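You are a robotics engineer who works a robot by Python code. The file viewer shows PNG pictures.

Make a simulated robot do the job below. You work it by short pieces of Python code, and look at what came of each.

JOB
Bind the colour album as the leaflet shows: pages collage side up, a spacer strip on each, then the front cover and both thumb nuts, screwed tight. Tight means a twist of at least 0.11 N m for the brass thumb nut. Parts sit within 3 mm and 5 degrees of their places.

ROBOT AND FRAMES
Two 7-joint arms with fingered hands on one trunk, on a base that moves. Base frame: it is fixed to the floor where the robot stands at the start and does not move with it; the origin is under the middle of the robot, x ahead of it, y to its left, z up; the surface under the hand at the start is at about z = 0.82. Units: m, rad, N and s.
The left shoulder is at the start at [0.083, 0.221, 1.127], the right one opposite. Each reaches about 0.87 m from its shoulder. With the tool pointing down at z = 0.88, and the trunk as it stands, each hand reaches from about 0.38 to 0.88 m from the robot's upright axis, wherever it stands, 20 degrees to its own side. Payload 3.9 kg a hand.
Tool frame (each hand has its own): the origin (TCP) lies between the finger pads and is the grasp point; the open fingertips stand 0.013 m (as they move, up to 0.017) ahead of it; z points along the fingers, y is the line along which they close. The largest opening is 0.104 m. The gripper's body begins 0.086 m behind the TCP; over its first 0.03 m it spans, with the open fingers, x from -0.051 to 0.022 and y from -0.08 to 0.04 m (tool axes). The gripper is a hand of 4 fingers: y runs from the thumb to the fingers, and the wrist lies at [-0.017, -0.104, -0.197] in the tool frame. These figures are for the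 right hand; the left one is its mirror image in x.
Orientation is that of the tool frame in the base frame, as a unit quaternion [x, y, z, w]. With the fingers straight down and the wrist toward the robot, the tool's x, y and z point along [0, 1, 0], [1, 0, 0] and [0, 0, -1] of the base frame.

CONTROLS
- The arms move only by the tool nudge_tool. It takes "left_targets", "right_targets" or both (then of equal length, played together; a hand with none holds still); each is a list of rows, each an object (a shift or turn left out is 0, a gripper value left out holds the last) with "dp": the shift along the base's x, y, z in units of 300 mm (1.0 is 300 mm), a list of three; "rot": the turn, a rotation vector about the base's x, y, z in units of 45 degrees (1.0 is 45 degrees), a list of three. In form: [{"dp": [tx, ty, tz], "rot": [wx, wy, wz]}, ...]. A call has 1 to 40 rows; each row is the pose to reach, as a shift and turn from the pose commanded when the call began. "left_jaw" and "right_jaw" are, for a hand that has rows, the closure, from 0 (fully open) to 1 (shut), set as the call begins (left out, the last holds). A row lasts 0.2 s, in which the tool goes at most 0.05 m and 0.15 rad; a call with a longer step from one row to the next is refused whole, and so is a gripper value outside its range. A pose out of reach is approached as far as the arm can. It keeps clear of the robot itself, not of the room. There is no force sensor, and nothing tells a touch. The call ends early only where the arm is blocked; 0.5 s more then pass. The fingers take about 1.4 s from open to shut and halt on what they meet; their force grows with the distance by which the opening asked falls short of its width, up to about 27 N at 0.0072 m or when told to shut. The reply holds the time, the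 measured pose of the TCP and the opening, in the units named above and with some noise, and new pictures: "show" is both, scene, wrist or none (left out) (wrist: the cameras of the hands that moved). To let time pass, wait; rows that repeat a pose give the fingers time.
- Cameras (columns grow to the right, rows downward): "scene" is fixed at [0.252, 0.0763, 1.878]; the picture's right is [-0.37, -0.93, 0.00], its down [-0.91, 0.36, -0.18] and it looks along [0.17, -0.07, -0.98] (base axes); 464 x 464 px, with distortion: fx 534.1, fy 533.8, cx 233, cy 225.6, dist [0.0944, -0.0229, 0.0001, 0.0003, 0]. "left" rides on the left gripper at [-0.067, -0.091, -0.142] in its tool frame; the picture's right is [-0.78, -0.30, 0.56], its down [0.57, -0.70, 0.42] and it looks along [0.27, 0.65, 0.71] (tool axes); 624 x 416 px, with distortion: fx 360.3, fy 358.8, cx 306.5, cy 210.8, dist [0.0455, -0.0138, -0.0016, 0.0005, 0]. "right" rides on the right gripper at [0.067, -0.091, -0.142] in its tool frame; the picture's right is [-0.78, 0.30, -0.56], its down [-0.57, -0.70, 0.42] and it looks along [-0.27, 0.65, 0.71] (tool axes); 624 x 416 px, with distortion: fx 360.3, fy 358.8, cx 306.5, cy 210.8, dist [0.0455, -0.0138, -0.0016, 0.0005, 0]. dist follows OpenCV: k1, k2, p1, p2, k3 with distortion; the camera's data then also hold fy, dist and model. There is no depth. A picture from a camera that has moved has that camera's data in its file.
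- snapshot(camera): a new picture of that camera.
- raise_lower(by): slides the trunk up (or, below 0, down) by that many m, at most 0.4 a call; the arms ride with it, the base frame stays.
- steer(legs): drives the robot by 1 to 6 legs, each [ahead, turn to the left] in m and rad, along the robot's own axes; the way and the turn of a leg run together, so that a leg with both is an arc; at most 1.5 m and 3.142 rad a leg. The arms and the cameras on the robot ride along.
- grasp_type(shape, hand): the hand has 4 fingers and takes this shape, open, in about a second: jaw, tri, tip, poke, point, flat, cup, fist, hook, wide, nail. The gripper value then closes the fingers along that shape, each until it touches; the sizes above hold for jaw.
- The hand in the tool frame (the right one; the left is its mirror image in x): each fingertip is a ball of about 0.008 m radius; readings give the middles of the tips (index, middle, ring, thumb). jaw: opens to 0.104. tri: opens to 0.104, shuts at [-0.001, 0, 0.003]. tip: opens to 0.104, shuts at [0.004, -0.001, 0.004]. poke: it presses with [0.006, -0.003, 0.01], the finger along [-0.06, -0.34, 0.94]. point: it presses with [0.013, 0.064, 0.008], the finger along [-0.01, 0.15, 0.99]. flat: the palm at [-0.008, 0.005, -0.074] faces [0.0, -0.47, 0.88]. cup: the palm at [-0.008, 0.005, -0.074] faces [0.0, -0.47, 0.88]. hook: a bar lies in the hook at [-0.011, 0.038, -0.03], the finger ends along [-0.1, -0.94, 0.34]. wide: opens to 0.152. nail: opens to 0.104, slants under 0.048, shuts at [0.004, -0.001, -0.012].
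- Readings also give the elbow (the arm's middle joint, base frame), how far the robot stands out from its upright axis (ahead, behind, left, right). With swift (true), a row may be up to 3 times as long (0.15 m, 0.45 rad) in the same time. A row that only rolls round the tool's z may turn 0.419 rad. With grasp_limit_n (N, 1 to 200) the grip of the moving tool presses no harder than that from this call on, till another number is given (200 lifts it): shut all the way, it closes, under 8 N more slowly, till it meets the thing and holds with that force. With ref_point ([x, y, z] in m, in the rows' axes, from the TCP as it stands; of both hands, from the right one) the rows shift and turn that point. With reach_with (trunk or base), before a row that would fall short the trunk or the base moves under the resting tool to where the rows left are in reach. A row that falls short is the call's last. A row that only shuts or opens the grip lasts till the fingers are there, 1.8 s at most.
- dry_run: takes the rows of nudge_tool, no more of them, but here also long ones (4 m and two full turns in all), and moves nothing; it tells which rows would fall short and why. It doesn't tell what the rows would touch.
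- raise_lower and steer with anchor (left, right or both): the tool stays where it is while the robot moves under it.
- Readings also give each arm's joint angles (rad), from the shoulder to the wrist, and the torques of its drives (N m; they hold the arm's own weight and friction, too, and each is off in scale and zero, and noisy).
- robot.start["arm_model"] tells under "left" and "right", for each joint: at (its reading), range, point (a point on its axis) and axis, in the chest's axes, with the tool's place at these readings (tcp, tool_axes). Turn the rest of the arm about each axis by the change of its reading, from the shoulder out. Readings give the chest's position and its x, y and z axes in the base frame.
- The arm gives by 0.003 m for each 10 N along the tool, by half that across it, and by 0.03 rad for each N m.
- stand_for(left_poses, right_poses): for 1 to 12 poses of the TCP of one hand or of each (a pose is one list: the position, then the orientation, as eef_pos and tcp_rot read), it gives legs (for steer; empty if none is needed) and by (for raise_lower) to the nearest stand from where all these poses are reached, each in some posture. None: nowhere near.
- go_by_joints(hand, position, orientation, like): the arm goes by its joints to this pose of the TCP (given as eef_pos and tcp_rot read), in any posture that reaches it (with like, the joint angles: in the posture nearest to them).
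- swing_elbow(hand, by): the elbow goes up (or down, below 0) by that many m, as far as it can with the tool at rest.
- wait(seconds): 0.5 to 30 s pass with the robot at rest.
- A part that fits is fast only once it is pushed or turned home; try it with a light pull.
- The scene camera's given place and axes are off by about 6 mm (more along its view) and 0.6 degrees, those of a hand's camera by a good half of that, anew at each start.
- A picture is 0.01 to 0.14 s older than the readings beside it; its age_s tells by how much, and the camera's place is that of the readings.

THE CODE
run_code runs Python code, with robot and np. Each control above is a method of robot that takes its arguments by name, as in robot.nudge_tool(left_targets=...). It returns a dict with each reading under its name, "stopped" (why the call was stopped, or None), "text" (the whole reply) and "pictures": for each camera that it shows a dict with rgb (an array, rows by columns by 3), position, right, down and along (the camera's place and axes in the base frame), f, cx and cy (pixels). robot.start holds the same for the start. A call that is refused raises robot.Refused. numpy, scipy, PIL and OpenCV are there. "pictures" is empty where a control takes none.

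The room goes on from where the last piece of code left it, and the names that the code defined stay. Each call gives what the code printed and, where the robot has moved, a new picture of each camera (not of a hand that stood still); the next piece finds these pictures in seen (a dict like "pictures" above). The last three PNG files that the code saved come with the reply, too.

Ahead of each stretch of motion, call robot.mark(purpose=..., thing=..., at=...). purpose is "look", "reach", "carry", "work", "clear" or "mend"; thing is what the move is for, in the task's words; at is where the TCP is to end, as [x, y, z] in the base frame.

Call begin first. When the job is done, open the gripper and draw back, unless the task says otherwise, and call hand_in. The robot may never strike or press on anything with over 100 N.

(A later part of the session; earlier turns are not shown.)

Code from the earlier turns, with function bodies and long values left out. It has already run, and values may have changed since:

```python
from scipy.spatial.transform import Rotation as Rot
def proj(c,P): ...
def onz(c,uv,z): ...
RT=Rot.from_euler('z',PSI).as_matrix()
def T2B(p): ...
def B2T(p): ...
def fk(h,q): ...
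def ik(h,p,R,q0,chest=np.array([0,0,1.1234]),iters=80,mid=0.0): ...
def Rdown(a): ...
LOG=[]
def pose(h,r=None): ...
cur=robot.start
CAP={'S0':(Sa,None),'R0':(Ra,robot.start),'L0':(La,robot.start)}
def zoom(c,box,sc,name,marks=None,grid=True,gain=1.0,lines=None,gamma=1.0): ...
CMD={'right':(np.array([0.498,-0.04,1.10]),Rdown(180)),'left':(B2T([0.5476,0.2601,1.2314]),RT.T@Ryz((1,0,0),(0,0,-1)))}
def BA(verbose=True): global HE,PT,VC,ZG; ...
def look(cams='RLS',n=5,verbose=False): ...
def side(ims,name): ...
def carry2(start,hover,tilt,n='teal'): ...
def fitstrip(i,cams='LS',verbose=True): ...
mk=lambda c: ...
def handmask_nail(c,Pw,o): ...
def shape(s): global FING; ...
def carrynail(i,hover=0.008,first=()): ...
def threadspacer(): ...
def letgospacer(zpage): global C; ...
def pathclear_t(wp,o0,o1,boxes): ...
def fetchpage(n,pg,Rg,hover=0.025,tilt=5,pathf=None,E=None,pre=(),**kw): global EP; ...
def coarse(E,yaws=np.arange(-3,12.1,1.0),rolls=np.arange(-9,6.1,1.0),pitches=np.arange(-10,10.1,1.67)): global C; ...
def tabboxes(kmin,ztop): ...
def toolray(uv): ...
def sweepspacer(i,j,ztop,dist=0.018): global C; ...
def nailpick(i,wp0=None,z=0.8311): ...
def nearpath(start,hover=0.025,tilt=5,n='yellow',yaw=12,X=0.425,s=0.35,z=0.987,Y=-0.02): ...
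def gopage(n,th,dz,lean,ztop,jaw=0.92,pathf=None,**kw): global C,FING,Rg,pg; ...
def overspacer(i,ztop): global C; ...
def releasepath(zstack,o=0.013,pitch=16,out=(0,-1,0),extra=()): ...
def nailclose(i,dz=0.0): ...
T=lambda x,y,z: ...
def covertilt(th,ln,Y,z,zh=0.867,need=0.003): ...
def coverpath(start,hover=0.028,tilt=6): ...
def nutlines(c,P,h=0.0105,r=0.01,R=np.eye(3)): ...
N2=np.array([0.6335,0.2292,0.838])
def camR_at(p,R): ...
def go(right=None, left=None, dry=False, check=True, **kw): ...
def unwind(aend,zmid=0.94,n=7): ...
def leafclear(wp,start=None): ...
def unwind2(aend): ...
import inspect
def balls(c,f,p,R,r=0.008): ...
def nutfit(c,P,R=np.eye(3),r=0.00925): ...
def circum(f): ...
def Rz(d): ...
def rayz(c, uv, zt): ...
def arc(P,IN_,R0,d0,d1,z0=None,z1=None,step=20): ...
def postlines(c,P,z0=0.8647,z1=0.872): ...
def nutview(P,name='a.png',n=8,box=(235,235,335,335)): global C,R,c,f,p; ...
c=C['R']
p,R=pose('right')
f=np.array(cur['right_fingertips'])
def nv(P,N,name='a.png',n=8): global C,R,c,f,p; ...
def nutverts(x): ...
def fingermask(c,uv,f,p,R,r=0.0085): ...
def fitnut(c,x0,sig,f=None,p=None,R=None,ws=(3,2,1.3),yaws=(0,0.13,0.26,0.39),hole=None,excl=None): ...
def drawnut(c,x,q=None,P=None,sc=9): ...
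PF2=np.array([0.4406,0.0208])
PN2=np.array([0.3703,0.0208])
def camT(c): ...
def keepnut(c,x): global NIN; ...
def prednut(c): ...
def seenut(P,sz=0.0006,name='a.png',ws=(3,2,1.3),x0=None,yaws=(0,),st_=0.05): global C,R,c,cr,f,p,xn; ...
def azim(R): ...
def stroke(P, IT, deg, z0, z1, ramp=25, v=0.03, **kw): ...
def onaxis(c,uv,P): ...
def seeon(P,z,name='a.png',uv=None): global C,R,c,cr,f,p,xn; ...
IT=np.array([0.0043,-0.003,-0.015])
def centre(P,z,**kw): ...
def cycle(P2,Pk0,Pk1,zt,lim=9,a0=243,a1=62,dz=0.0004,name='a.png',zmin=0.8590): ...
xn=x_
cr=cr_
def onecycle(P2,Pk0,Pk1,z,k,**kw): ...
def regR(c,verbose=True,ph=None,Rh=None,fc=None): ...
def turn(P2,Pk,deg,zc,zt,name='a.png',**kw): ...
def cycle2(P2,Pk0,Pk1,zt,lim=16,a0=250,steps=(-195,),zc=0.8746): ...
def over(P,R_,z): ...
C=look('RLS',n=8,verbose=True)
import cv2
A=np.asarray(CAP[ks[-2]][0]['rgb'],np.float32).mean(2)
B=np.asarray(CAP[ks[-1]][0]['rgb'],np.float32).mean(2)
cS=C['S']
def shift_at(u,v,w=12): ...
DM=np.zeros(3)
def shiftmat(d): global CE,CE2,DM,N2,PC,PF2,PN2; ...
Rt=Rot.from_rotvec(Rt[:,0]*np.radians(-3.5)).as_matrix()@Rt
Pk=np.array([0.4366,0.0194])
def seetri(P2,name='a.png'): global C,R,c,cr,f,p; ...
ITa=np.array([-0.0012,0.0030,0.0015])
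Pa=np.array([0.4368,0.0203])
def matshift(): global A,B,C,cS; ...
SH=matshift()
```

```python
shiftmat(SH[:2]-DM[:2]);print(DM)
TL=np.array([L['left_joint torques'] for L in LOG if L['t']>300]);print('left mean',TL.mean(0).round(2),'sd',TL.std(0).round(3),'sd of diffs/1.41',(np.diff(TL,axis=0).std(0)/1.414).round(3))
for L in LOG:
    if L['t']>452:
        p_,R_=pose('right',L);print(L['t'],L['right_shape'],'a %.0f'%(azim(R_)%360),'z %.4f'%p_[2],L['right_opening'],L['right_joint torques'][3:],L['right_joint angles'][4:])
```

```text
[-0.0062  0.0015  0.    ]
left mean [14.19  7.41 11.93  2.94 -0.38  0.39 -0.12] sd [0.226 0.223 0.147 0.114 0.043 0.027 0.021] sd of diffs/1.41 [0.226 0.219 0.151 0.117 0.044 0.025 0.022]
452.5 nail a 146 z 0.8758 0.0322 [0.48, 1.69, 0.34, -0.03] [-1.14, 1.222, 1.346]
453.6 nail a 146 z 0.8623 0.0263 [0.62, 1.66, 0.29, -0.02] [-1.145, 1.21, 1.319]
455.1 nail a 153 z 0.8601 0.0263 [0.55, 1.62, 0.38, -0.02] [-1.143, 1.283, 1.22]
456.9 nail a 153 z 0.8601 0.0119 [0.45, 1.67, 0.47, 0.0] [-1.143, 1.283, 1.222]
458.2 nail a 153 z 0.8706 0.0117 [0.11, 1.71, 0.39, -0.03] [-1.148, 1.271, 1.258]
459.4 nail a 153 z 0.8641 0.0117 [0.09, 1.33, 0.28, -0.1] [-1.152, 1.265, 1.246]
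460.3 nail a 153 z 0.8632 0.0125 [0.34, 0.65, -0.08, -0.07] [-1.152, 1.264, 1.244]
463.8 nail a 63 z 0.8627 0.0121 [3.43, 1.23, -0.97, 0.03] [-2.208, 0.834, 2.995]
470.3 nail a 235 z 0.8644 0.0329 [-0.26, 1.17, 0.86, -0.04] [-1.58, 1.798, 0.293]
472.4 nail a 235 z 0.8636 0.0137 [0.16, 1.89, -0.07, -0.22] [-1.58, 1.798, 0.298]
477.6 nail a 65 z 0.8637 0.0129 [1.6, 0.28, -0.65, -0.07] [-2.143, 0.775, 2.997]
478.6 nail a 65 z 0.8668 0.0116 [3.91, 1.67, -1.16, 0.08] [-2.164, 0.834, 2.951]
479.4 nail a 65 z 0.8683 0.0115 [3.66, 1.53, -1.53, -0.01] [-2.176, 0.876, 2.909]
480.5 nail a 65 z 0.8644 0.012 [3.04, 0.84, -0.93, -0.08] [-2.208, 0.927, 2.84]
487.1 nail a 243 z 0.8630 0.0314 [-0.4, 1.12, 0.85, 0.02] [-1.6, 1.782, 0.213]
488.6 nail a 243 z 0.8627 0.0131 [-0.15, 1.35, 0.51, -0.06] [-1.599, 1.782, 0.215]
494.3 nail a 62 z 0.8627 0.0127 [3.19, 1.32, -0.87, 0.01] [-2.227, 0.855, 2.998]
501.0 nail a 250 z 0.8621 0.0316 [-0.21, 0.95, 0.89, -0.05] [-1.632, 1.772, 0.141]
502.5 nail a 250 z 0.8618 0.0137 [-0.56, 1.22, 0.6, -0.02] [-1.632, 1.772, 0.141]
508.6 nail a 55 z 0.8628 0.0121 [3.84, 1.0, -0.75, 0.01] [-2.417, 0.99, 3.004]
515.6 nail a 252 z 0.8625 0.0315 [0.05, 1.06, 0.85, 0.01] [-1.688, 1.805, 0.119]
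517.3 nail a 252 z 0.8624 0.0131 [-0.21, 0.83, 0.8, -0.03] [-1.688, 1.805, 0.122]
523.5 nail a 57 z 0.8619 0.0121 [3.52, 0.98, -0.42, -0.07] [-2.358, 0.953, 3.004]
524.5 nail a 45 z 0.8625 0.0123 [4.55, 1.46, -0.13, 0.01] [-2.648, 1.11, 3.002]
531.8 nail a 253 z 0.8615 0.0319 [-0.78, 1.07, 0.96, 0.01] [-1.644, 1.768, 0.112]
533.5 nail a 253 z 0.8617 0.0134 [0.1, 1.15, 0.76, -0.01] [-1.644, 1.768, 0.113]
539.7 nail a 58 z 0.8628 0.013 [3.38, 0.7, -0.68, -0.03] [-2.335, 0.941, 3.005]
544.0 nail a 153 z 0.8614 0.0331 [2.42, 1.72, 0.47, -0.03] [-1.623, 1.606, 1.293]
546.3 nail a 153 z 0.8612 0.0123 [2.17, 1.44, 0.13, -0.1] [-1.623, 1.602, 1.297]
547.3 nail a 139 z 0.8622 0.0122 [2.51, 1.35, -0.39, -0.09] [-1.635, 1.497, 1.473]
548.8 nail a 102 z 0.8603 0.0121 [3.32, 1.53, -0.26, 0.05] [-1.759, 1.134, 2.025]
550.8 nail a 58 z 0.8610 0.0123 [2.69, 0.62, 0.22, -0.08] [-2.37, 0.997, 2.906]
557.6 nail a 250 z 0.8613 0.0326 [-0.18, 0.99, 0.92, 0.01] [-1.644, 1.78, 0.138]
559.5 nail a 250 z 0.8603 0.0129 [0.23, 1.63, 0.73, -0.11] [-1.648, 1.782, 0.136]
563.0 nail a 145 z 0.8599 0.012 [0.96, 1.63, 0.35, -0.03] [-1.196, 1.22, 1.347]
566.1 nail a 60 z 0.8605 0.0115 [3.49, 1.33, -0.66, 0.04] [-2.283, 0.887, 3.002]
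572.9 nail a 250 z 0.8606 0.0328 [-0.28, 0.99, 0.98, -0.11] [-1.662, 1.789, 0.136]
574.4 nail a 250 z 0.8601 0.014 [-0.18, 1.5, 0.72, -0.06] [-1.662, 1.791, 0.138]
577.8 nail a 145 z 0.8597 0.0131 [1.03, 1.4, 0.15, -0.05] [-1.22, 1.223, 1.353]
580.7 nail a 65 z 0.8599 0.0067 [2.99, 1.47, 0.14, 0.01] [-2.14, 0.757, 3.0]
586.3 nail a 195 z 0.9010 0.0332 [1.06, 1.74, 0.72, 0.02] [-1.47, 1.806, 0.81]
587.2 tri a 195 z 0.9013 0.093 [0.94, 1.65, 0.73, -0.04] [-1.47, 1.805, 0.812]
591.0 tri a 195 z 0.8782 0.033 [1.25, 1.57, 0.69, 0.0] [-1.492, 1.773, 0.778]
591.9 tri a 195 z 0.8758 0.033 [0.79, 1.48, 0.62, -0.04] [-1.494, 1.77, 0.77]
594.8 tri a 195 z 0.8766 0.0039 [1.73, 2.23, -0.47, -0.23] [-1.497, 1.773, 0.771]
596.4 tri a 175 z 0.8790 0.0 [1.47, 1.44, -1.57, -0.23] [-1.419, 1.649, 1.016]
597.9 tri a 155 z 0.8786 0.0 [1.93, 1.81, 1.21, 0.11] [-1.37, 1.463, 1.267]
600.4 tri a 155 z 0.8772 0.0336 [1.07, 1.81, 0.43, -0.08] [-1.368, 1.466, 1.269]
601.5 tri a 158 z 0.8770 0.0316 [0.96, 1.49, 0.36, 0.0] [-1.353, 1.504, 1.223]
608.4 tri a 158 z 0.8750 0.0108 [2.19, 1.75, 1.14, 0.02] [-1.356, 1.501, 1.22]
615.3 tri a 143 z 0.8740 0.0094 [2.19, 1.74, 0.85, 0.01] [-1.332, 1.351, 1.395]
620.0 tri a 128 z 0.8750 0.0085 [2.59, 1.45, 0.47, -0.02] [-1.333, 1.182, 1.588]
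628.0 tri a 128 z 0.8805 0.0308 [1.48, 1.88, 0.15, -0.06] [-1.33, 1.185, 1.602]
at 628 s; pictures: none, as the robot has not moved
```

```python
AM=robot.start['arm_model']['right'];Q0=np.array(AM['at']);PT=np.array(AM['point']);AXS=np.array(AM['axis']);AXS/=np.linalg.norm(AXS,axis=1)[:,None]
def chain(q):
    Rk=np.eye(3);tk=np.zeros(3);P=[];A_=[];Fr=[]
    for i in range(7):
        P.append(Rk@PT[i]+tk);A_.append(Rk@AXS[i]);Ri=Rot.from_rotvec(AXS[i]*(q[i]-Q0[i])).as_matrix()
        tk=tk+Rk@(PT[i]-Ri@PT[i]);Rk=Rk@Ri;Fr.append((Rk.copy(),tk.copy()))
    return np.array(P),np.array(A_),Fr
def gfeat(q):
    P,A_,Fr=chain(q);z=np.array([0,0,1.]);out=[]
    for i in range(7):
        w=np.cross(z,A_[i]);row=[1.0]
        for k in range(i,7):
            if k>i: row.append(w@(P[k]-P[i]))
            row+=list(w@Fr[k][0])
        out.append(np.array(row))
    return out
FREE=[L for L in LOG if 'right_joint angles' in L and (L['t']<459 or L['right_opening']>0.025)]
GF=[gfeat(L['right_joint angles']) for L in FREE];GC=[];GS=[]
for i in range(7):
    X=np.array([g[i] for g in GF]);y=np.array([L['right_joint torques'][i] for L in FREE]);w=np.ones(len(y))
    for it_ in range(12):
        cf=np.linalg.solve((X*w[:,None]).T@X+1e-4*np.eye(X.shape[1]),(X*w[:,None]).T@y);e=y-X@cf;s=1.48*np.median(np.abs(e));w=1/(1+(e/(2*s))**2)
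    GC.append(cf);GS.append(s)
GS=np.array(GS);print(len(FREE),'residual sd',GS.round(3))
def twist(L,it=None,tq=None):
    q=L['right_joint angles'];P,A_,Fr=chain(q);g=gfeat(q);e=np.array(L['right_joint torques'] if tq is None else tq)-[g[i]@GC[i] for i in range(7)]
    Rk,tk=Fr[6];Rt_=Rk@np.array(AM['tool_axes']).T
    if it is None: it=np.array([0.004,-0.003,-0.012]) if L['right_shape']=='nail' else np.array([-0.0015,0.001,0.003])
    N=Rk@np.array(AM['tcp'])+tk+Rt_@it
    J=np.c_[np.cross(A_,N-P)@Rt_,A_@Rt_];sg=np.sqrt(GS**2+(0.08*e)**2)
    pri=np.diag([1/30,1/30,1/30,1/0.05,1/(0.015 if L['right_shape']=='nail' else 0.05),1/10.])
    M=np.vstack([J/sg[:,None],pri]);x=np.linalg.lstsq(M,np.r_[e/sg,np.zeros(6)],rcond=None)[0];cov=np.linalg.inv(M.T@M)
    return x,np.sqrt(cov[5,5])
for L in LOG:
    if L['t']>452:
        x,s=twist(L);print(L['t'],L['right_shape'],'a %.0f'%(azim(pose('right',L)[1])%360),L['right_opening'],'F',np.round(x[:3],1),'Mz %.3f +- %.3f'%(x[5],s))
```

```text
236 residual sd [0.42  0.601 0.204 0.222 0.082 0.109 0.032]
452.5 nail a 146 0.0322 F [ 0.2 -0.   0.2] Mz -0.008 +- 0.041
453.6 nail a 146 0.0263 F [-0.3  0.  -0. ] Mz 0.008 +- 0.041
455.1 nail a 153 0.0263 F [-0.  -0.2 -0.1] Mz 0.006 +- 0.041
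456.9 nail a 153 0.0119 F [ 0.1 -0.4 -0.8] Mz 0.011 +- 0.041
458.2 nail a 153 0.0117 F [-0.  -0.3  0.3] Mz 0.011 +- 0.041
459.4 nail a 153 0.0117 F [-0.3 -0.1  2.5] Mz -0.046 +- 0.041
460.3 nail a 153 0.0125 F [-0.9  0.6  6.3] Mz 0.032 +- 0.042
463.8 nail a 63 0.0121 F [0.2 1.6 0.9] Mz 0.025 +- 0.043
470.3 nail a 235 0.0329 F [-0.1 -0.1  0.4] Mz -0.003 +- 0.043
472.4 nail a 235 0.0137 F [-4.6 -1.5  4.8] Mz 0.059 +- 0.049
477.6 nail a 65 0.0129 F [-2.7  0.7  3. ] Mz 0.056 +- 0.043
478.6 nail a 65 0.0116 F [ 0.   0.8 -2.8] Mz 0.061 +- 0.044
479.4 nail a 65 0.0115 F [-0.8  3.8 -0.8] Mz -0.045 +- 0.043
480.5 nail a 65 0.012 F [-2.4  1.5  0.9] Mz -0.012 +- 0.043
487.1 nail a 243 0.0314 F [-0.2 -0.2  0.4] Mz 0.065 +- 0.043
488.6 nail a 243 0.0131 F [-1.  -2.1 -0.6] Mz 0.030 +- 0.043
494.3 nail a 62 0.0127 F [-0.1  0.9  0.3] Mz 0.026 +- 0.043
501.0 nail a 250 0.0316 F [0.1 0.3 0.4] Mz -0.047 +- 0.043
502.5 nail a 250 0.0137 F [-0.6 -1.9 -0.3] Mz 0.068 +- 0.043
508.6 nail a 55 0.0121 F [-0.6  1.1  0.9] Mz 0.045 +- 0.043
515.6 nail a 252 0.0315 F [-0.3 -0.   0.2] Mz 0.051 +- 0.043
517.3 nail a 252 0.0131 F [ 0.8 -0.7 -0.4] Mz -0.041 +- 0.043
523.5 nail a 57 0.0121 F [-1.1 -1.7 -0.1] Mz 0.007 +- 0.043
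524.5 nail a 45 0.0123 F [ 1.2 -2.7 -0.1] Mz 0.043 +- 0.043
531.8 nail a 253 0.0319 F [-0.1 -0.   0. ] Mz 0.056 +- 0.043
533.5 nail a 253 0.0134 F [-0.8 -0.2  0.3] Mz 0.041 +- 0.043
539.7 nail a 58 0.013 F [-1.5  0.5  1.1] Mz 0.038 +- 0.043
544.0 nail a 153 0.0331 F [0.4 0.2 0.2] Mz -0.031 +- 0.041
546.3 nail a 153 0.0123 F [-0.9 -0.   2.2] Mz -0.042 +- 0.042
547.3 nail a 139 0.0122 F [-2.2  0.7  3.6] Mz 0.034 +- 0.042
548.8 nail a 102 0.0121 F [-0.1 -0.2  0.6] Mz 0.092 +- 0.041
550.8 nail a 58 0.0123 F [-1.2 -3.5  2.3] Mz 0.069 +- 0.043
557.6 nail a 250 0.0326 F [0.  0.1 0.1] Mz 0.021 +- 0.043
559.5 nail a 250 0.0129 F [-2.8 -0.1  0.9] Mz 0.021 +- 0.044
563.0 nail a 145 0.012 F [0.3 0.  0.3] Mz -0.018 +- 0.041
566.1 nail a 60 0.0115 F [-0.1 -1.  -0.7] Mz 0.087 +- 0.043
572.9 nail a 250 0.0328 F [ 0.1  0.1 -0.3] Mz -0.121 +- 0.044
574.4 nail a 250 0.014 F [-1.6 -0.8 -0.2] Mz 0.044 +- 0.043
577.8 nail a 145 0.0131 F [-0.4 -0.9  0.4] Mz -0.011 +- 0.041
580.7 nail a 65 0.0067 F [ 1.2 -5.3 -1.7] Mz 0.068 +- 0.043
586.3 nail a 195 0.0332 F [-0.2  0.1 -1.1] Mz 0.038 +- 0.043
587.2 tri a 195 0.093 F [-0.2  0.1 -0.4] Mz -0.021 +- 0.048
591.0 tri a 195 0.033 F [-0.3  0.2 -0.2] Mz 0.014 +- 0.048
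591.9 tri a 195 0.033 F [-0.1  0.   0.8] Mz 0.002 +- 0.048
594.8 tri a 195 0.0039 F [-6.4  1.4  4.5] Mz 0.064 +- 0.055
596.4 tri a 175 0.0 F [-8.5  2.3 11.2] Mz 0.184 +- 0.060
597.9 tri a 155 0.0 F [3.1 6.5 5.8] Mz 0.001 +- 0.051
600.4 tri a 155 0.0336 F [ 0.  -0.3 -0.1] Mz -0.059 +- 0.048
601.5 tri a 158 0.0316 F [-0.   0.1  2. ] Mz 0.038 +- 0.048
608.4 tri a 158 0.0108 F [2.2 6.4 5.7] Mz -0.085 +- 0.049
615.3 tri a 143 0.0094 F [2.2 4.9 5.1] Mz -0.077 +- 0.048
620.0 tri a 128 0.0085 F [1.6 4.5 6.1] Mz -0.084 +- 0.048
628.0 tri a 128 0.0308 F [ 0.1 -0.4 -0.4] Mz -0.041 +- 0.048
at 628 s; pictures: none, as the robot has not moved
```

```python
Pk=np.array([0.4347,0.0216]);Rg=Rdown(195); Rg=Rot.from_rotvec(Rg[:,0]*np.radians(-1.5)).as_matrix()@Rg
def overn(P,R_,z): t=np.array([P[0],P[1],0])-R_@IT; t[2]=z; return t
robot.mark(purpose='work',thing='first thumb nut: tighten with the nails',at=[float(x) for x in T2B(overn(Pk,Rg,0.861))])
go(right=[(CMD['right'][0]+[0,0,0.010],Rz(10)@CMD['right'][1],0.03,1.2),(overn(Pk,Rg,0.901),Rg,0.031)],quiet=True)
shape('nail')
go(right=[(overn(Pk,Rg,0.892),Rg,0.003),(overn(Pk,Rg,0.868),Rg,0.010),(overn(Pk,Rg,0.8604),Rg,0.005)],right_jaw=0.69,hold=1)
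it=seeon(PF2,0.8750);print(onaxis(cr,proj(cr,T2B(xn[None,:3]))[0],PF2),'hand z by camera',p[2]+(B2T(cr['position'])-B2T(c['position']))[2])
```

```text
right 9 rows t 633.7 at [0.43   0.0266 0.8612] err mm [-0.3  1.7  0.8] mrad [ 2.  7. -2.] open 0.0333 q [ 0.91  0.65 -1.21  1.26 -1.49  1.74  0.78] elbow [ 0.4  -0.23  1.14]
  reg [-0.6 -0.2 -2.5  0.8 -1.6  1.7] F:26 -0.33 N:23 0.02 R:22 0.09 lL:16 0.03 lR:2 1.83 lF:16 0.10 lN:16 -0.03
  a 194.9 tips [[9.3, 22.9, -11.6], [-11.0, -2.5, -46.1], [0.9, -25.6, -13.0]] open 0.0333 tq [14.66, 5.73, 5.61, 0.65, 1.61, 0.71, -0.06]
  nut top [0.4351 0.0221 0.8753] tilt [-0.  0.] yaw 0.6 r,h [9.94 9.81] n 44 sd 0.37 px [307.3 281.7]
  nut top in tool mm [  4.4  -1.7 -12.7]  axis in command terms [0.4334 0.0212 0.873 ]
(np.float64(0.8744037974177844), array([0., 0.])) hand z by camera 0.8626909040420485
at 634 s; pictures: scene, right, a.png
```

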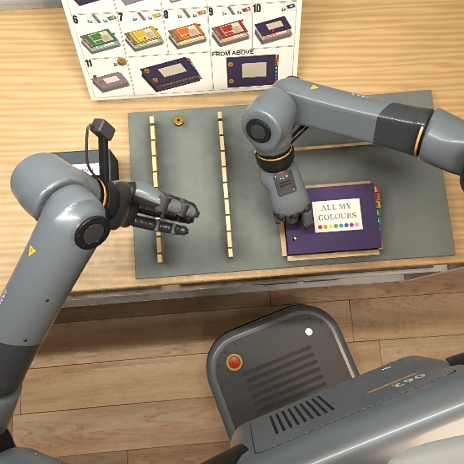

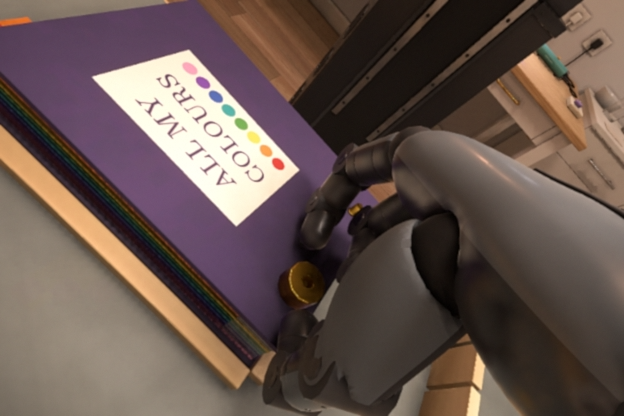

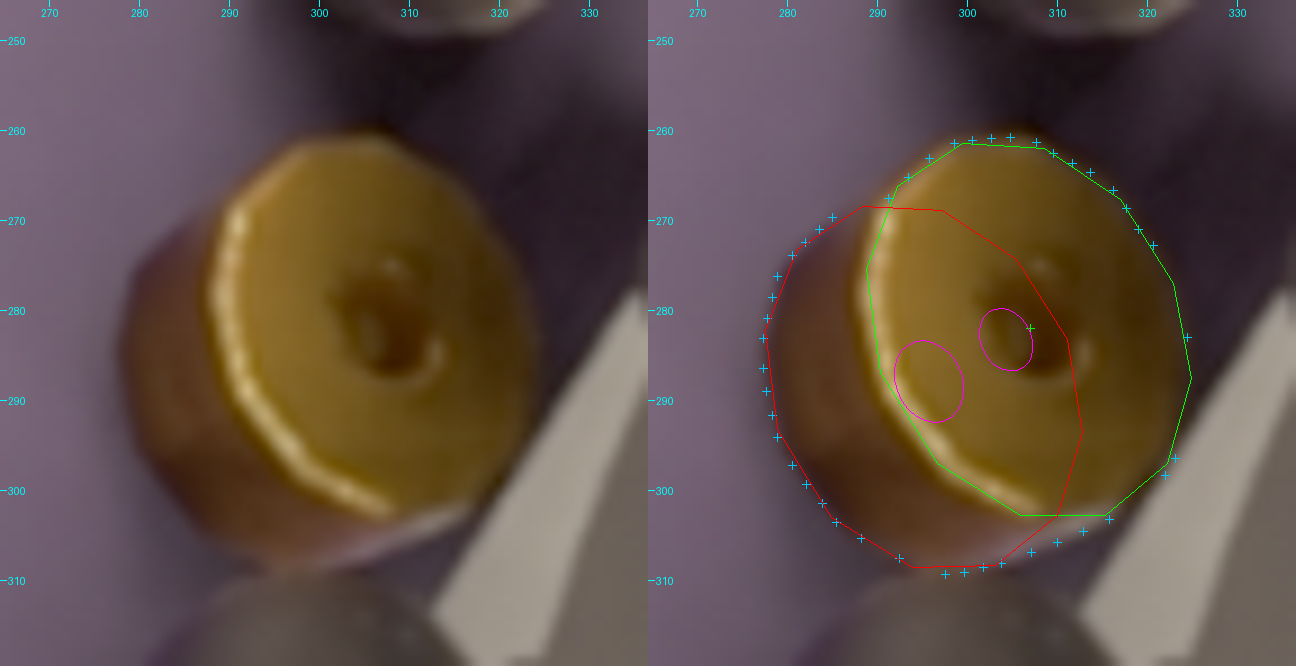

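```python
go(right=[(CMD['right'][0]+[-0.0007,-0.0015,-0.0016],None,0.003)],quiet=True)
go(right=[(CMD['right'][0],None,0.02)],right_jaw=1.0,grasp_limit_n=200)
it=seeon(PF2,0.8747);print('hand z by camera',p[2]+(B2T(cr['position'])-B2T(c['position']))[2],twist(cur))
```

```text
right 2 rows t 636.6 at [0.4299 0.024  0.8596] err mm [0.3 0.6 0.8] mrad [-1.  6. -0.] open 0.0129 q [ 0.9   0.65 -1.21  1.26 -1.49  1.73  0.78] elbow [ 0.4  -0.24  1.15]
  reg [-0.6 -0.8 -1.4  0.2 -1.7 -0. ] F:27 -0.30 N:23 0.09 R:23 0.05 lL:16 0.02 lR:4 1.89 lF:16 0.05 lN:16 -0.03
  a 195.0 tips [[8.1, 10.7, -12.3], [-11.2, -3.3, -54.0], [0.8, -18.1, -12.9]] open 0.0129 tq [13.85, 4.09, 4.86, 1.41, 1.93, 0.79, 0.02]
  nut top [0.4348 0.0219 0.8747] tilt [0. 0.] yaw 7.0 r,h [9.93 9.81] n 27 sd 0.39 px [312.1 282.2]
  nut top in tool mm [  2.   -3.2 -14.2]  axis in command terms [0.4336 0.0223 0.8729]
hand z by camera 0.8606144595824995 (array([-1.2807,  2.2331,  0.2742,  0.0018,  0.0018,  0.0483]), np.float64(0.042479699957070696))
at 637 s; pictures: scene, right, a.png
```

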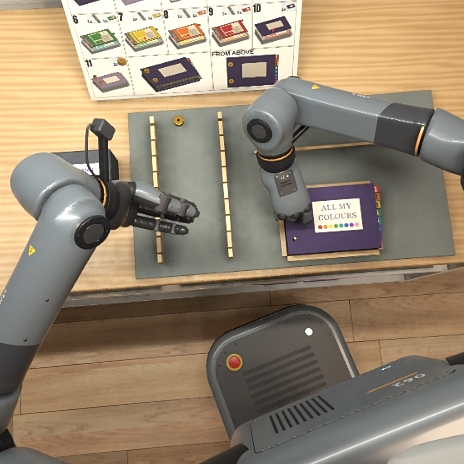

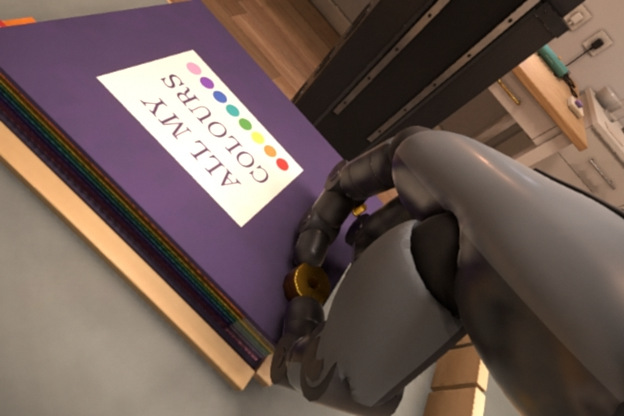

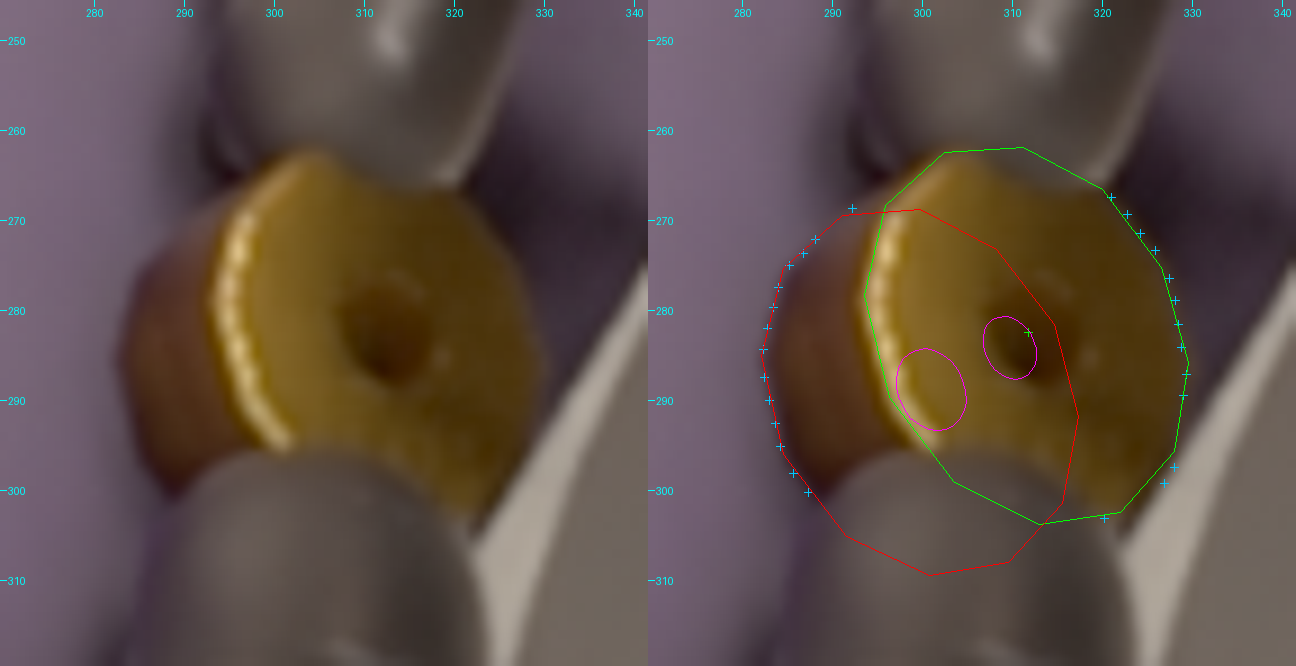

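```python
from scipy.ndimage import map_coordinates as _mc, gaussian_filter1d as _gf
def ridgeyaw(c,x,half=55):
    o=B2T(c['position']);az=np.arctan2(o[1]-x[1],o[0]-x[0])+np.radians(-38)
    th=az+np.radians(np.arange(-half,half+1,2.5));rs=np.arange(0.0075,0.0108,0.0001);I=np.asarray(c['rgb'],float).sum(2)
    U=proj(c,T2B((x[:3]+rs[None,:,None]*np.c_[np.cos(th),np.sin(th),0*th][:,None,:]).reshape(-1,3)))
    V=_mc(I,[U[:,1],U[:,0]],order=3).reshape(len(th),-1);G=-_gf(V,2,axis=1,order=1,mode='nearest');k=G[:,3:-3].argmax(1)+3;n=np.arange(len(th))
    a,b,cc=G[n,k-1],G[n,k],G[n,k+1];r=rs[k]+0.0001*0.5*(a-cc)/np.minimum(a-2*b+cc,-1e-9);ok=b>0.35*np.percentile(b,80)
    ok&=~fingermask(c,U.reshape(len(th),-1,2)[n,k],f[[0,3]],p,R,0.0082)
    best=[]
    for ph in np.arange(0,30,0.5):
        m=0.0093/np.cos((th-np.radians(ph))%(np.pi/6)-np.pi/12);X=np.c_[np.ones(len(th)),np.cos(th),np.sin(th)][ok]
        e=(r-m)[ok];e=e-X@np.linalg.lstsq(X,e,rcond=None)[0];best.append((np.sqrt(np.mean(e**2))*1e3,ph))
    return min(best)[1],round(min(best)[0],3),round(max(best)[0],3),int(ok.sum())
print(ridgeyaw(cr,xn))
ITb=np.array([0.0035,-0.003,-0.015]);Pb=np.array([0.4342,0.0214])
def tstep(P2,Pk,deg,zc,name,IT_=None,v=0.02):
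    go(right=stroke(Pk,ITb if IT_ is None else IT_,deg,zc,zc,ramp=min(24,abs(deg)),v=v),quiet=True);x,s=twist(cur)
    seeon(P2,0.8747,name);print('  F',np.round(x[:3],1),'Mz %.3f'%x[5],'ridge yaw',ridgeyaw(cr,xn))
for k in range(3): tstep(PF2,Pb,-12,0.8740,'abc'[k]+'.png')
```

```text
(np.float64(9.5), np.float64(0.072), np.float64(0.181), 35)
  reg [-0.  -0.5 -0.  -1.1 -1.5  4.6] F:21 -0.38 N:26 -0.03 R:8 0.29 lL:16 0.02 lF:16 0.04 lN:16 -0.01
  a 183.0 tips [[8.9, 4.3, -13.5], [-11.1, -1.7, -56.4], [-2.6, -15.1, -14.0]] open 0.0044 tq [15.22, 5.59, 6.72, 1.87, 2.41, -0.03, -0.1]
  nut top [0.4346 0.0218 0.8753] tilt [-0.  0.] yaw 7.1 r,h [9.93 9.81] n 23 sd 0.28 px [313.7 284.3]
  nut top in tool mm [  3.3  -2.3 -15.8]  axis in command terms [0.4335 0.0216 0.8748]
  F [-4.3 -0.3 -1.7] Mz 0.049 ridge yaw (np.float64(7.0), np.float64(0.041), np.float64(0.089), 15)
  reg [-1.4 -2.2 -0.8 -0.5  0.   2.2] F:17 -0.25 N:27 -0.09 lR:13 0.05 lF:15 0.10 lN:16 0.03
  a 170.8 tips [[6.8, 3.2, -13.1], [-11.1, -1.7, -56.4], [-5.2, -13.5, -14.0]] open 0.002 tq [15.53, 3.6, 7.15, 2.49, 2.98, -1.09, -0.16]
  nut top [0.4341 0.0215 0.8736] tilt [-0.  0.] yaw 4.8 r,h [9.93 9.81] n 23 sd 0.34 px [316.  286.4]
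  nut top in tool mm [ -0.2  -2.9 -15.4]  axis in command terms [0.4347 0.0251 0.8744]
  F [-8.9  1.1 -0.2] Mz 0.143 ridge yaw (np.float64(6.5), np.float64(0.031), np.float64(0.125), 14)
  reg [-1.9 -1.  -1.5 -1.5 -0.4  5.7] L:8 0.28 F:16 -0.22 N:27 -0.07 lL:16 -0.02 lF:12 0.05 lN:16 0.02
  a 158.9 tips [[8.0, 1.8, -13.1], [-11.1, -1.7, -56.4], [-7.7, -10.5, -14.0]] open 0.0001 tq [15.44, 6.53, 7.92, 1.72, 2.36, -0.98, -0.2]
  nut top [0.435  0.022  0.8752] tilt [0. 0.] yaw 6.8 r,h [9.93 9.81] n 24 sd 0.24 px [314.3 289.5]
  nut top in tool mm [ -0.6  -4.7 -16.3]  axis in command terms [0.4372 0.0246 0.8753]
  F [-6.7 -1.3 -1.4] Mz 0.047 ridge yaw (np.float64(7.0), np.float64(0.037), np.float64(0.118), 16)
at 641 s; pictures: scene, right, a.png, b.png, c.png
```

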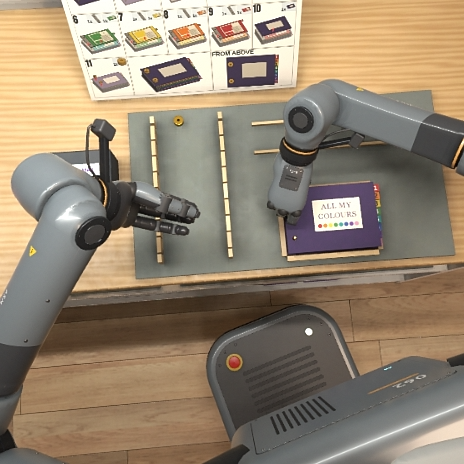

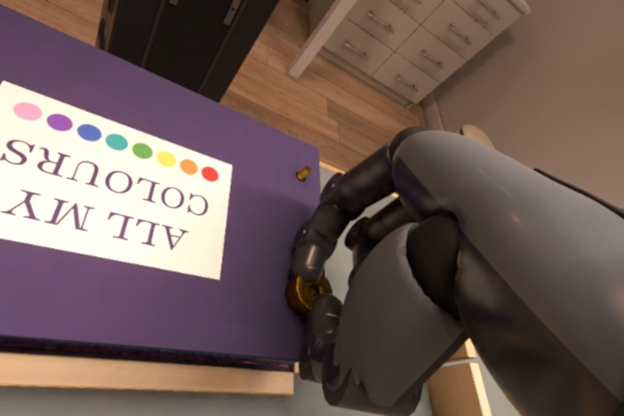

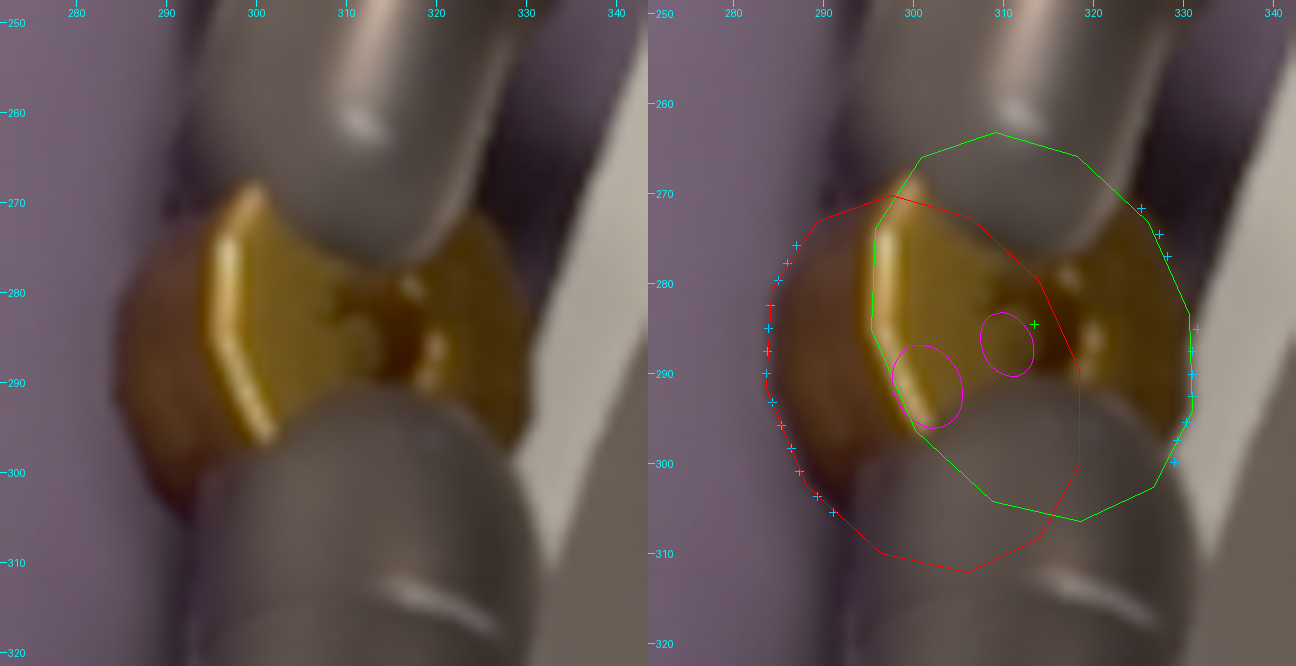

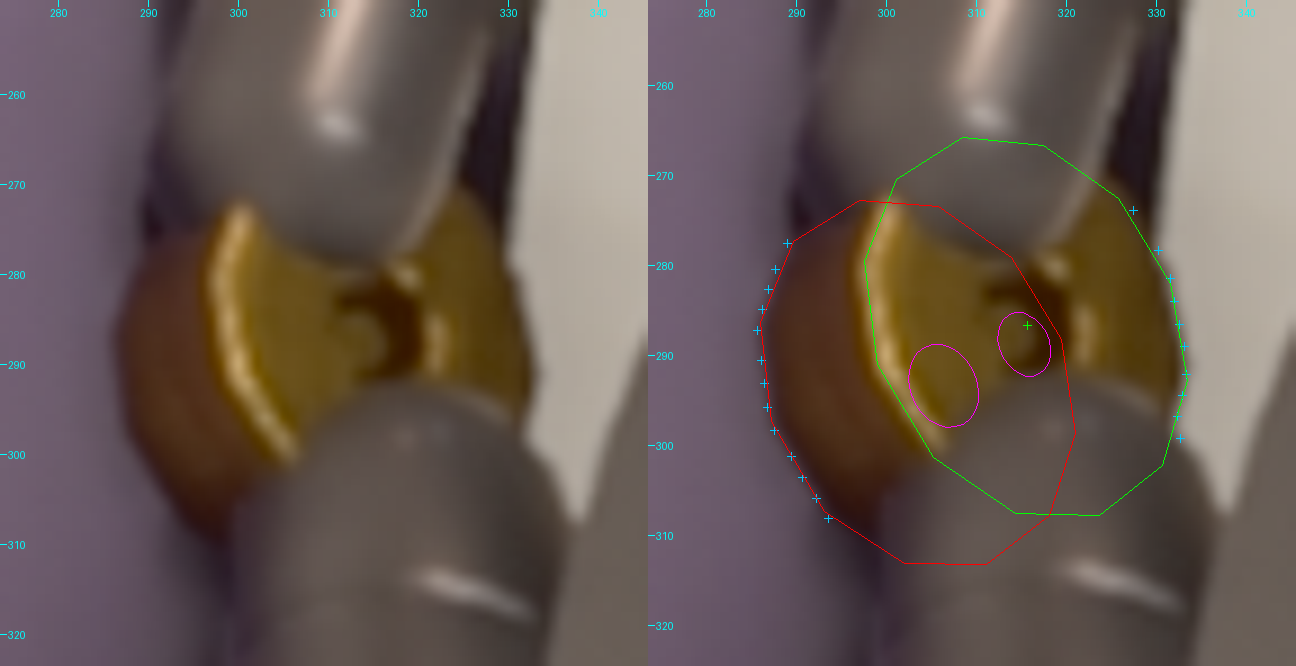

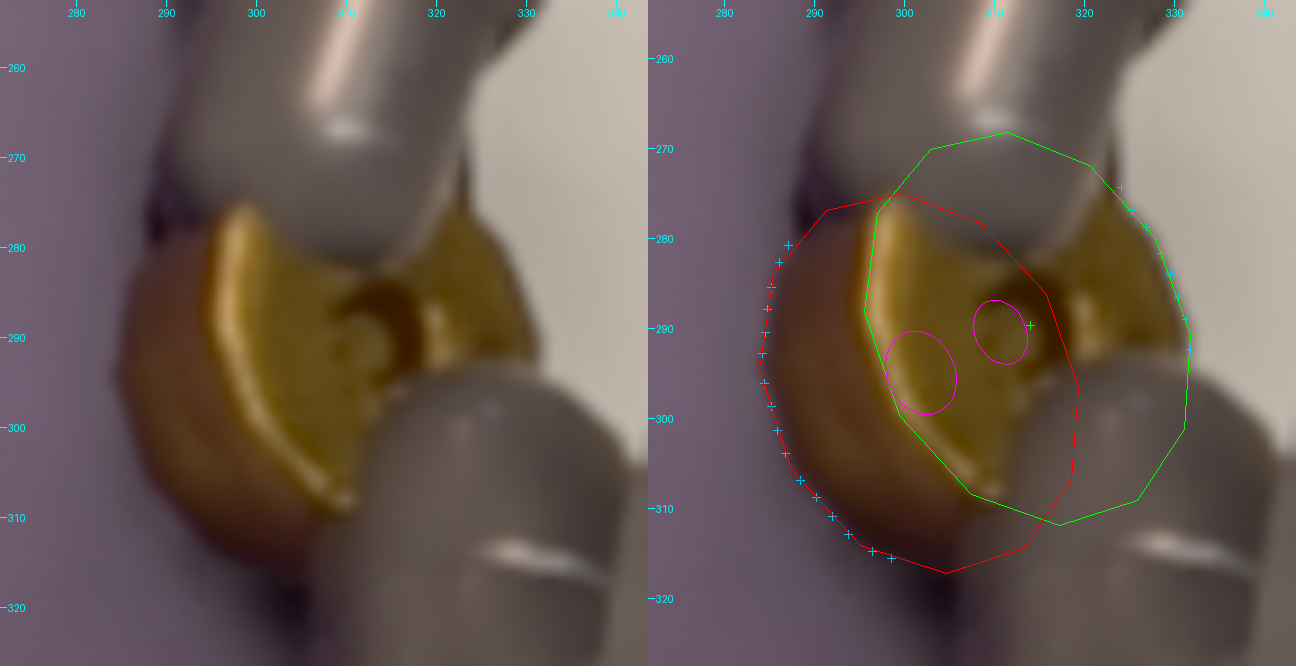

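```python
p0,R0=CMD['right']
park=np.array([0.47,-0.24,0.99]);Rpk=Rdown(125)
robot.mark(purpose='clear',thing='first thumb nut',at=[float(x) for x in T2B(park)])
go(right=[(p0+[0,0,0.0012],None,0.0004),(p0+[0,0,0.005],None,0.004)],right_jaw=0.69,quiet=True)
it=seeon(PF2,0.8747);print('ridge',ridgeyaw(cr,xn));YAW1=np.degrees(xn[5])
go(right=[(p0+[0,-0.002,0.04],None,0.025,2),(park,Rpk,0.04)])
SH=matshift()
print(CMD['left'],pose('left'),HE)
print(robot.start['arm_model']['left']['range'])
```

```text
reg [-0.9 -0.7 -1.9 -0.6 -0.3  4.5] L:9 0.13 F:16 -0.19 N:28 -0.02 lL:16 -0.02 lF:12 0.09 lN:16 0.05
  a 158.8 tips [[9.1, 22.6, -11.6], [-11.0, -3.9, -45.8], [-0.5, -24.9, -12.8]] open 0.0345 tq [13.16, 7.72, 5.76, 1.58, 1.83, 0.48, -0.03]
  nut top [0.4353 0.0221 0.8751] tilt [0. 0.] yaw 8.4 r,h [9.93 9.81] n 48 sd 0.38 px [305.4 286.6]
  nut top in tool mm [ 0.6 -3.1 -9.3]  axis in command terms [0.4352 0.0242 0.8733]
ridge (np.float64(6.0), np.float64(0.034), np.float64(0.188), 35)
right 11 rows t 645.9 at [ 0.4695 -0.24    0.9916] err mm [-0.5  0.   1.6] mrad [5. 3. 0.] open 0.0345 q [ 0.17  1.72 -0.61  1.7  -0.81  1.33  1.11] elbow [ 0.25 -0.45  1.31]
   rail far 0.98 [-5.6  1.3]   rail near 0.98 [-5.8  1.2]   rail2 near 0.98 [-5.6  1.1]   jig 0.97 [-5.5  1.3]   label 0.98 [-5.4  2.7]   tabs 0.94 [-5.4  2.1]
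shift at far post mm [-5.5298  1.6446] turn deg 0.021650780801516455
(array([0.3872, 0.2041, 1.0753]), array([[-0.9351,  0.26  , -0.2409],
       [ 0.3145,  0.2955, -0.9021],
       [-0.1633, -0.9193, -0.3581]])) (array([0.3877, 0.2043, 1.0758]), array([[-0.935 ,  0.2611, -0.2398],
       [ 0.3136,  0.2932, -0.9032],
       [-0.1655, -0.9197, -0.356 ]])) {'S': array([-0.004 ,  0.0022,  0.0117, -0.0058, -0.    , -0.003 ]), 'R': array([ 0.0045, -0.0038,  0.0028, -0.003 , -0.0071,  0.0008]), 'L': array([-0.0021,  0.0037, -0.005 ,  0.0051,  0.0002,  0.0033])}
[[-1.15192, 2.96706], [-0.40143, 2.56563], [-2.56563, 2.56563], [0.03491, 2.51327], [-2.86234, 2.86234], [-2.00713, 2.00713], [-3.00197, 3.00197]]
at 646 s; pictures: scene, right, a.png
```

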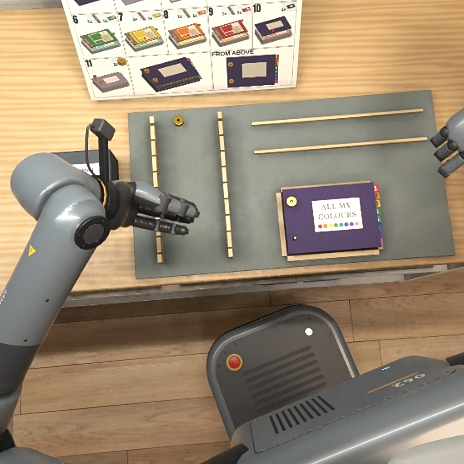

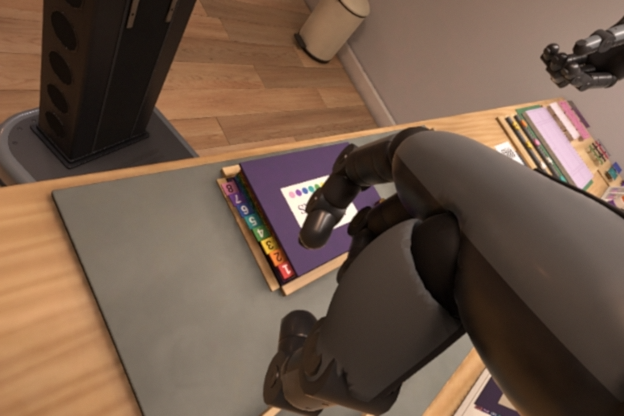

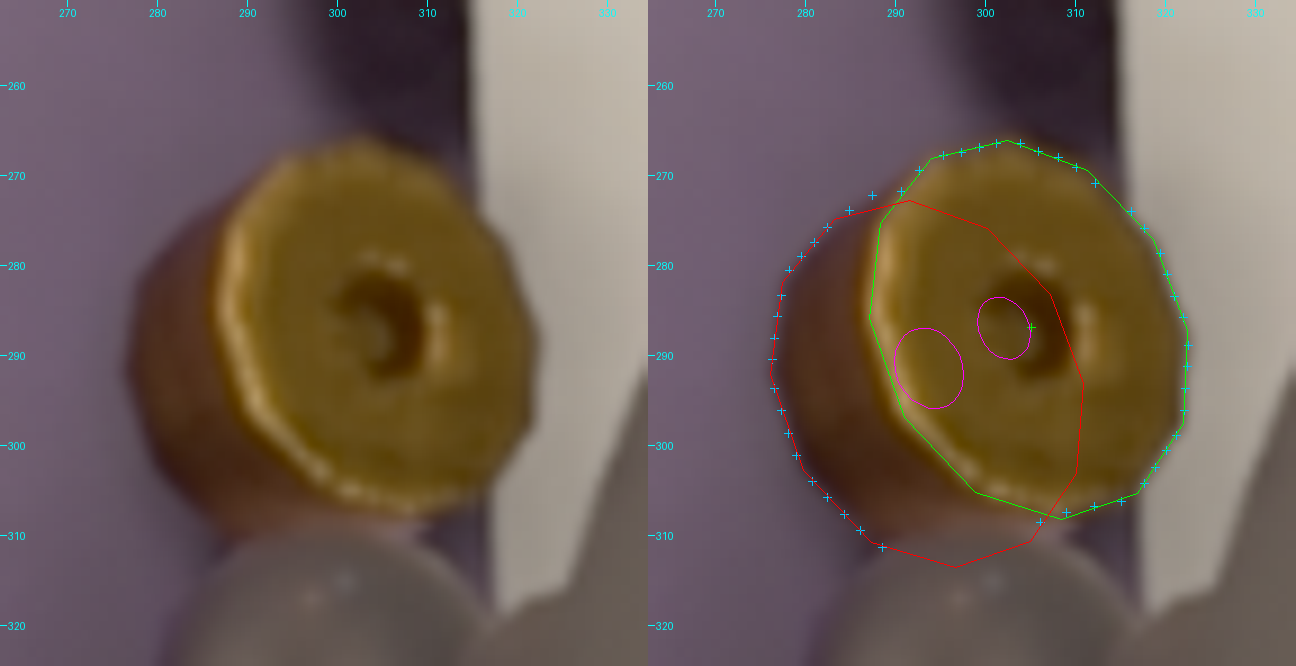

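```python
AM=robot.start['arm_model']
import types
mine={'A','B','M','PP','DD','PT','Q0','AXS','N','AX','f','TL','GF','GC','GS','FREE','SH','IT','t','d','b','z','u','x','y','X','w','e','s','k','q','p','R','c','r','cr'}
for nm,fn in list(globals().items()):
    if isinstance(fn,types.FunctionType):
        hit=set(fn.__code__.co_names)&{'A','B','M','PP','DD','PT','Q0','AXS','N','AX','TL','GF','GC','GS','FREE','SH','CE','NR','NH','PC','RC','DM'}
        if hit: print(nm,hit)
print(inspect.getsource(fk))
shiftmat(SH[:2]-DM[:2]);print(DM,PF2,PN2,N2)
ch=np.array(cur['chest position']);qL=np.array(cur['left_joint angles']);print(qL)
ITL=np.array([-0.0043,-0.003,-0.015])
def sweep(P,z,a0,q0,da,n):
    q=np.array(q0);out=[]
    for k in range(n):
        a=a0+da*k;R_=Rdown(a);t_=np.array([P[0],P[1],z])-R_@ITL;q,e,mg=ik('left',T2B(t_),RT@R_,q,ch,mid=0.3,iters=60)
        el=B2T(fk('left',q)[2][3]+ch);out.append((a,round(e*1e3),round(mg,2),np.round(q,2),np.round(el,2)))
    return out
for nm,P,z in(('N2',N2,0.838),('PN',PN2,0.876),('PF',PF2,0.876)):
    print(nm)
    for o in sweep(P,z,10,qL,20,7)[::-1]+sweep(P,z,-10,qL,-20,9): print('  ',*o)
```

```text
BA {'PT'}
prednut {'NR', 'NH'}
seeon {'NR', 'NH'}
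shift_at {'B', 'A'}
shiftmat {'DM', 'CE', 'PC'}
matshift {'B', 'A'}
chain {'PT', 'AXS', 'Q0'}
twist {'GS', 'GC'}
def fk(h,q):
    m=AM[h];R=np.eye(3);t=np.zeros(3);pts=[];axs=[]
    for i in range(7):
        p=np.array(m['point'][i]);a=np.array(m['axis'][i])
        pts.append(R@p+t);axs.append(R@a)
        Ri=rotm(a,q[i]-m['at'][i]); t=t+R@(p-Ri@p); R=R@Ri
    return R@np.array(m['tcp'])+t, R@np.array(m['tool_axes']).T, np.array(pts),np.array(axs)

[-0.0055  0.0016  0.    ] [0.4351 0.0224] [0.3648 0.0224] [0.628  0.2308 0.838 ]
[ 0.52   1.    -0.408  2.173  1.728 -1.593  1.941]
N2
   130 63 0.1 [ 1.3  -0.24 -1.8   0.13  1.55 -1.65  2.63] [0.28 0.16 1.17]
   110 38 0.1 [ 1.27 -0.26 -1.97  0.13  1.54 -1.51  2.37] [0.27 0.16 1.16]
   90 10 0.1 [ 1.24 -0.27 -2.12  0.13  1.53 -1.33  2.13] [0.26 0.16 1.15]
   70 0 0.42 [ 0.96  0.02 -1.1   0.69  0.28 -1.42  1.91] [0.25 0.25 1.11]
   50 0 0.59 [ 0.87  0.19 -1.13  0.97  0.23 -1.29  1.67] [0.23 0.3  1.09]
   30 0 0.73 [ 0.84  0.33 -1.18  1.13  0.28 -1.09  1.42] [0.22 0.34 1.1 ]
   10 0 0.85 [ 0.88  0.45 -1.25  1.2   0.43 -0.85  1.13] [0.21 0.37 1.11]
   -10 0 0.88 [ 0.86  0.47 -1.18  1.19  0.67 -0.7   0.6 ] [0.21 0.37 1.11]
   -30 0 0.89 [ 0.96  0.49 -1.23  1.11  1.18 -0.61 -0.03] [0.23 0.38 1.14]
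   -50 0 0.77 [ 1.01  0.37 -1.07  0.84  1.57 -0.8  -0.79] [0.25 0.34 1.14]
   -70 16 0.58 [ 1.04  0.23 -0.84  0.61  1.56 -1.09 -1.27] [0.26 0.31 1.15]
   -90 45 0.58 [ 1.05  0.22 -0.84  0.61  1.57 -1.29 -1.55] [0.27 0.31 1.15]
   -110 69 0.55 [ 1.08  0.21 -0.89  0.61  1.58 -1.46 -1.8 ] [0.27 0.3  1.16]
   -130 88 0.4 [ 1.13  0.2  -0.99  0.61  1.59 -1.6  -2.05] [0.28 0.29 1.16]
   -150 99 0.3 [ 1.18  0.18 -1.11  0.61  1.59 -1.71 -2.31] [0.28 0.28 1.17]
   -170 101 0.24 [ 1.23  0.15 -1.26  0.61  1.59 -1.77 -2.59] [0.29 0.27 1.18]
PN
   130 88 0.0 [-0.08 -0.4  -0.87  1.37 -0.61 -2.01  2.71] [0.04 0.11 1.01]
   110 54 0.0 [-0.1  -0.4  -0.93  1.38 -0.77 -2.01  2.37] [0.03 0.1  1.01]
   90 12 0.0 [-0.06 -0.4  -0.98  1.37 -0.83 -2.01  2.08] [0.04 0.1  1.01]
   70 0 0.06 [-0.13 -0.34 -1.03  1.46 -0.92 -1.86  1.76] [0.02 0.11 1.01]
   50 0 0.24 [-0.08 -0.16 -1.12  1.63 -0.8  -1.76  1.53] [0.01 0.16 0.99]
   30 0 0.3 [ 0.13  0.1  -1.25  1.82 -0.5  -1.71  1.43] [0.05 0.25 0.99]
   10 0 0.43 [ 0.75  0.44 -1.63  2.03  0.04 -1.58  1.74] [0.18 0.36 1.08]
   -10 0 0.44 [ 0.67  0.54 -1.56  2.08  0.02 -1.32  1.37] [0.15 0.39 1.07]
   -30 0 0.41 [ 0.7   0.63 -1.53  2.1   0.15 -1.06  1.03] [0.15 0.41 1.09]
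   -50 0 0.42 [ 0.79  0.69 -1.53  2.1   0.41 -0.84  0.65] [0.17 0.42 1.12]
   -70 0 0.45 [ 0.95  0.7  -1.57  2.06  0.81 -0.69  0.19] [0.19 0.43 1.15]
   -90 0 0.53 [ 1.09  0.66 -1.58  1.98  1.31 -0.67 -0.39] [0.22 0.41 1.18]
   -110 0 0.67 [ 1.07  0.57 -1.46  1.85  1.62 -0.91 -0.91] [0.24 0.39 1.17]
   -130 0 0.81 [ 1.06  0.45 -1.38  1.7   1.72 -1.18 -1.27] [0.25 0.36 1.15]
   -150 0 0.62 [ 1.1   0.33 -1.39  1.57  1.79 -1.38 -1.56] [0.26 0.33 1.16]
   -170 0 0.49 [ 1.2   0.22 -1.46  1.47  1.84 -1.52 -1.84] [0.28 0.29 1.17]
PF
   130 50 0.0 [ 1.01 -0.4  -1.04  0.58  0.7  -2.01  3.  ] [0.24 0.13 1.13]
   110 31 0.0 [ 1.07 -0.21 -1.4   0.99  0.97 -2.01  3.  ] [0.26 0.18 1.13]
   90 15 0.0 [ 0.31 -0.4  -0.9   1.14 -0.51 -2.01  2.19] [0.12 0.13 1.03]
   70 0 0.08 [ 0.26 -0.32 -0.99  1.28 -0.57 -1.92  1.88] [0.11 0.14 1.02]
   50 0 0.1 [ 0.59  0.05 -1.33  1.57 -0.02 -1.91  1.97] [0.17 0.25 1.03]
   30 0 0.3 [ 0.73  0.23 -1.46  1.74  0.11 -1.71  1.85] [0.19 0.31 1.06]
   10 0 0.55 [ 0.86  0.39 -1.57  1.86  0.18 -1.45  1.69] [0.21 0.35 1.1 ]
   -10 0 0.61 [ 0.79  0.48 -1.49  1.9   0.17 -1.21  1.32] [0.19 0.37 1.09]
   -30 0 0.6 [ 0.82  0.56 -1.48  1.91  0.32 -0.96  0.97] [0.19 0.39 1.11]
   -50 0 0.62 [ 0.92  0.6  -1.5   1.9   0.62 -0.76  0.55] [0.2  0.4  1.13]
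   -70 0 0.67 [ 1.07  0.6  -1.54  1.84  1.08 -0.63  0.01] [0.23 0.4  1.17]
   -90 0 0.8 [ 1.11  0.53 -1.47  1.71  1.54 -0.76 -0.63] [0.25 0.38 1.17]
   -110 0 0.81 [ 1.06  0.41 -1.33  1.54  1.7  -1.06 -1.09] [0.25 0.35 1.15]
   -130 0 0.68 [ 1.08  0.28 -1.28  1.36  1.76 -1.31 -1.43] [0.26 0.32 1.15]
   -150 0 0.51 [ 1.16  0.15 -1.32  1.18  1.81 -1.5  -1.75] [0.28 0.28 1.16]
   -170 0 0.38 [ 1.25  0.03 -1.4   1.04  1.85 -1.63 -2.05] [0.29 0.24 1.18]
at 646 s; pictures: none, as the robot has not moved
```

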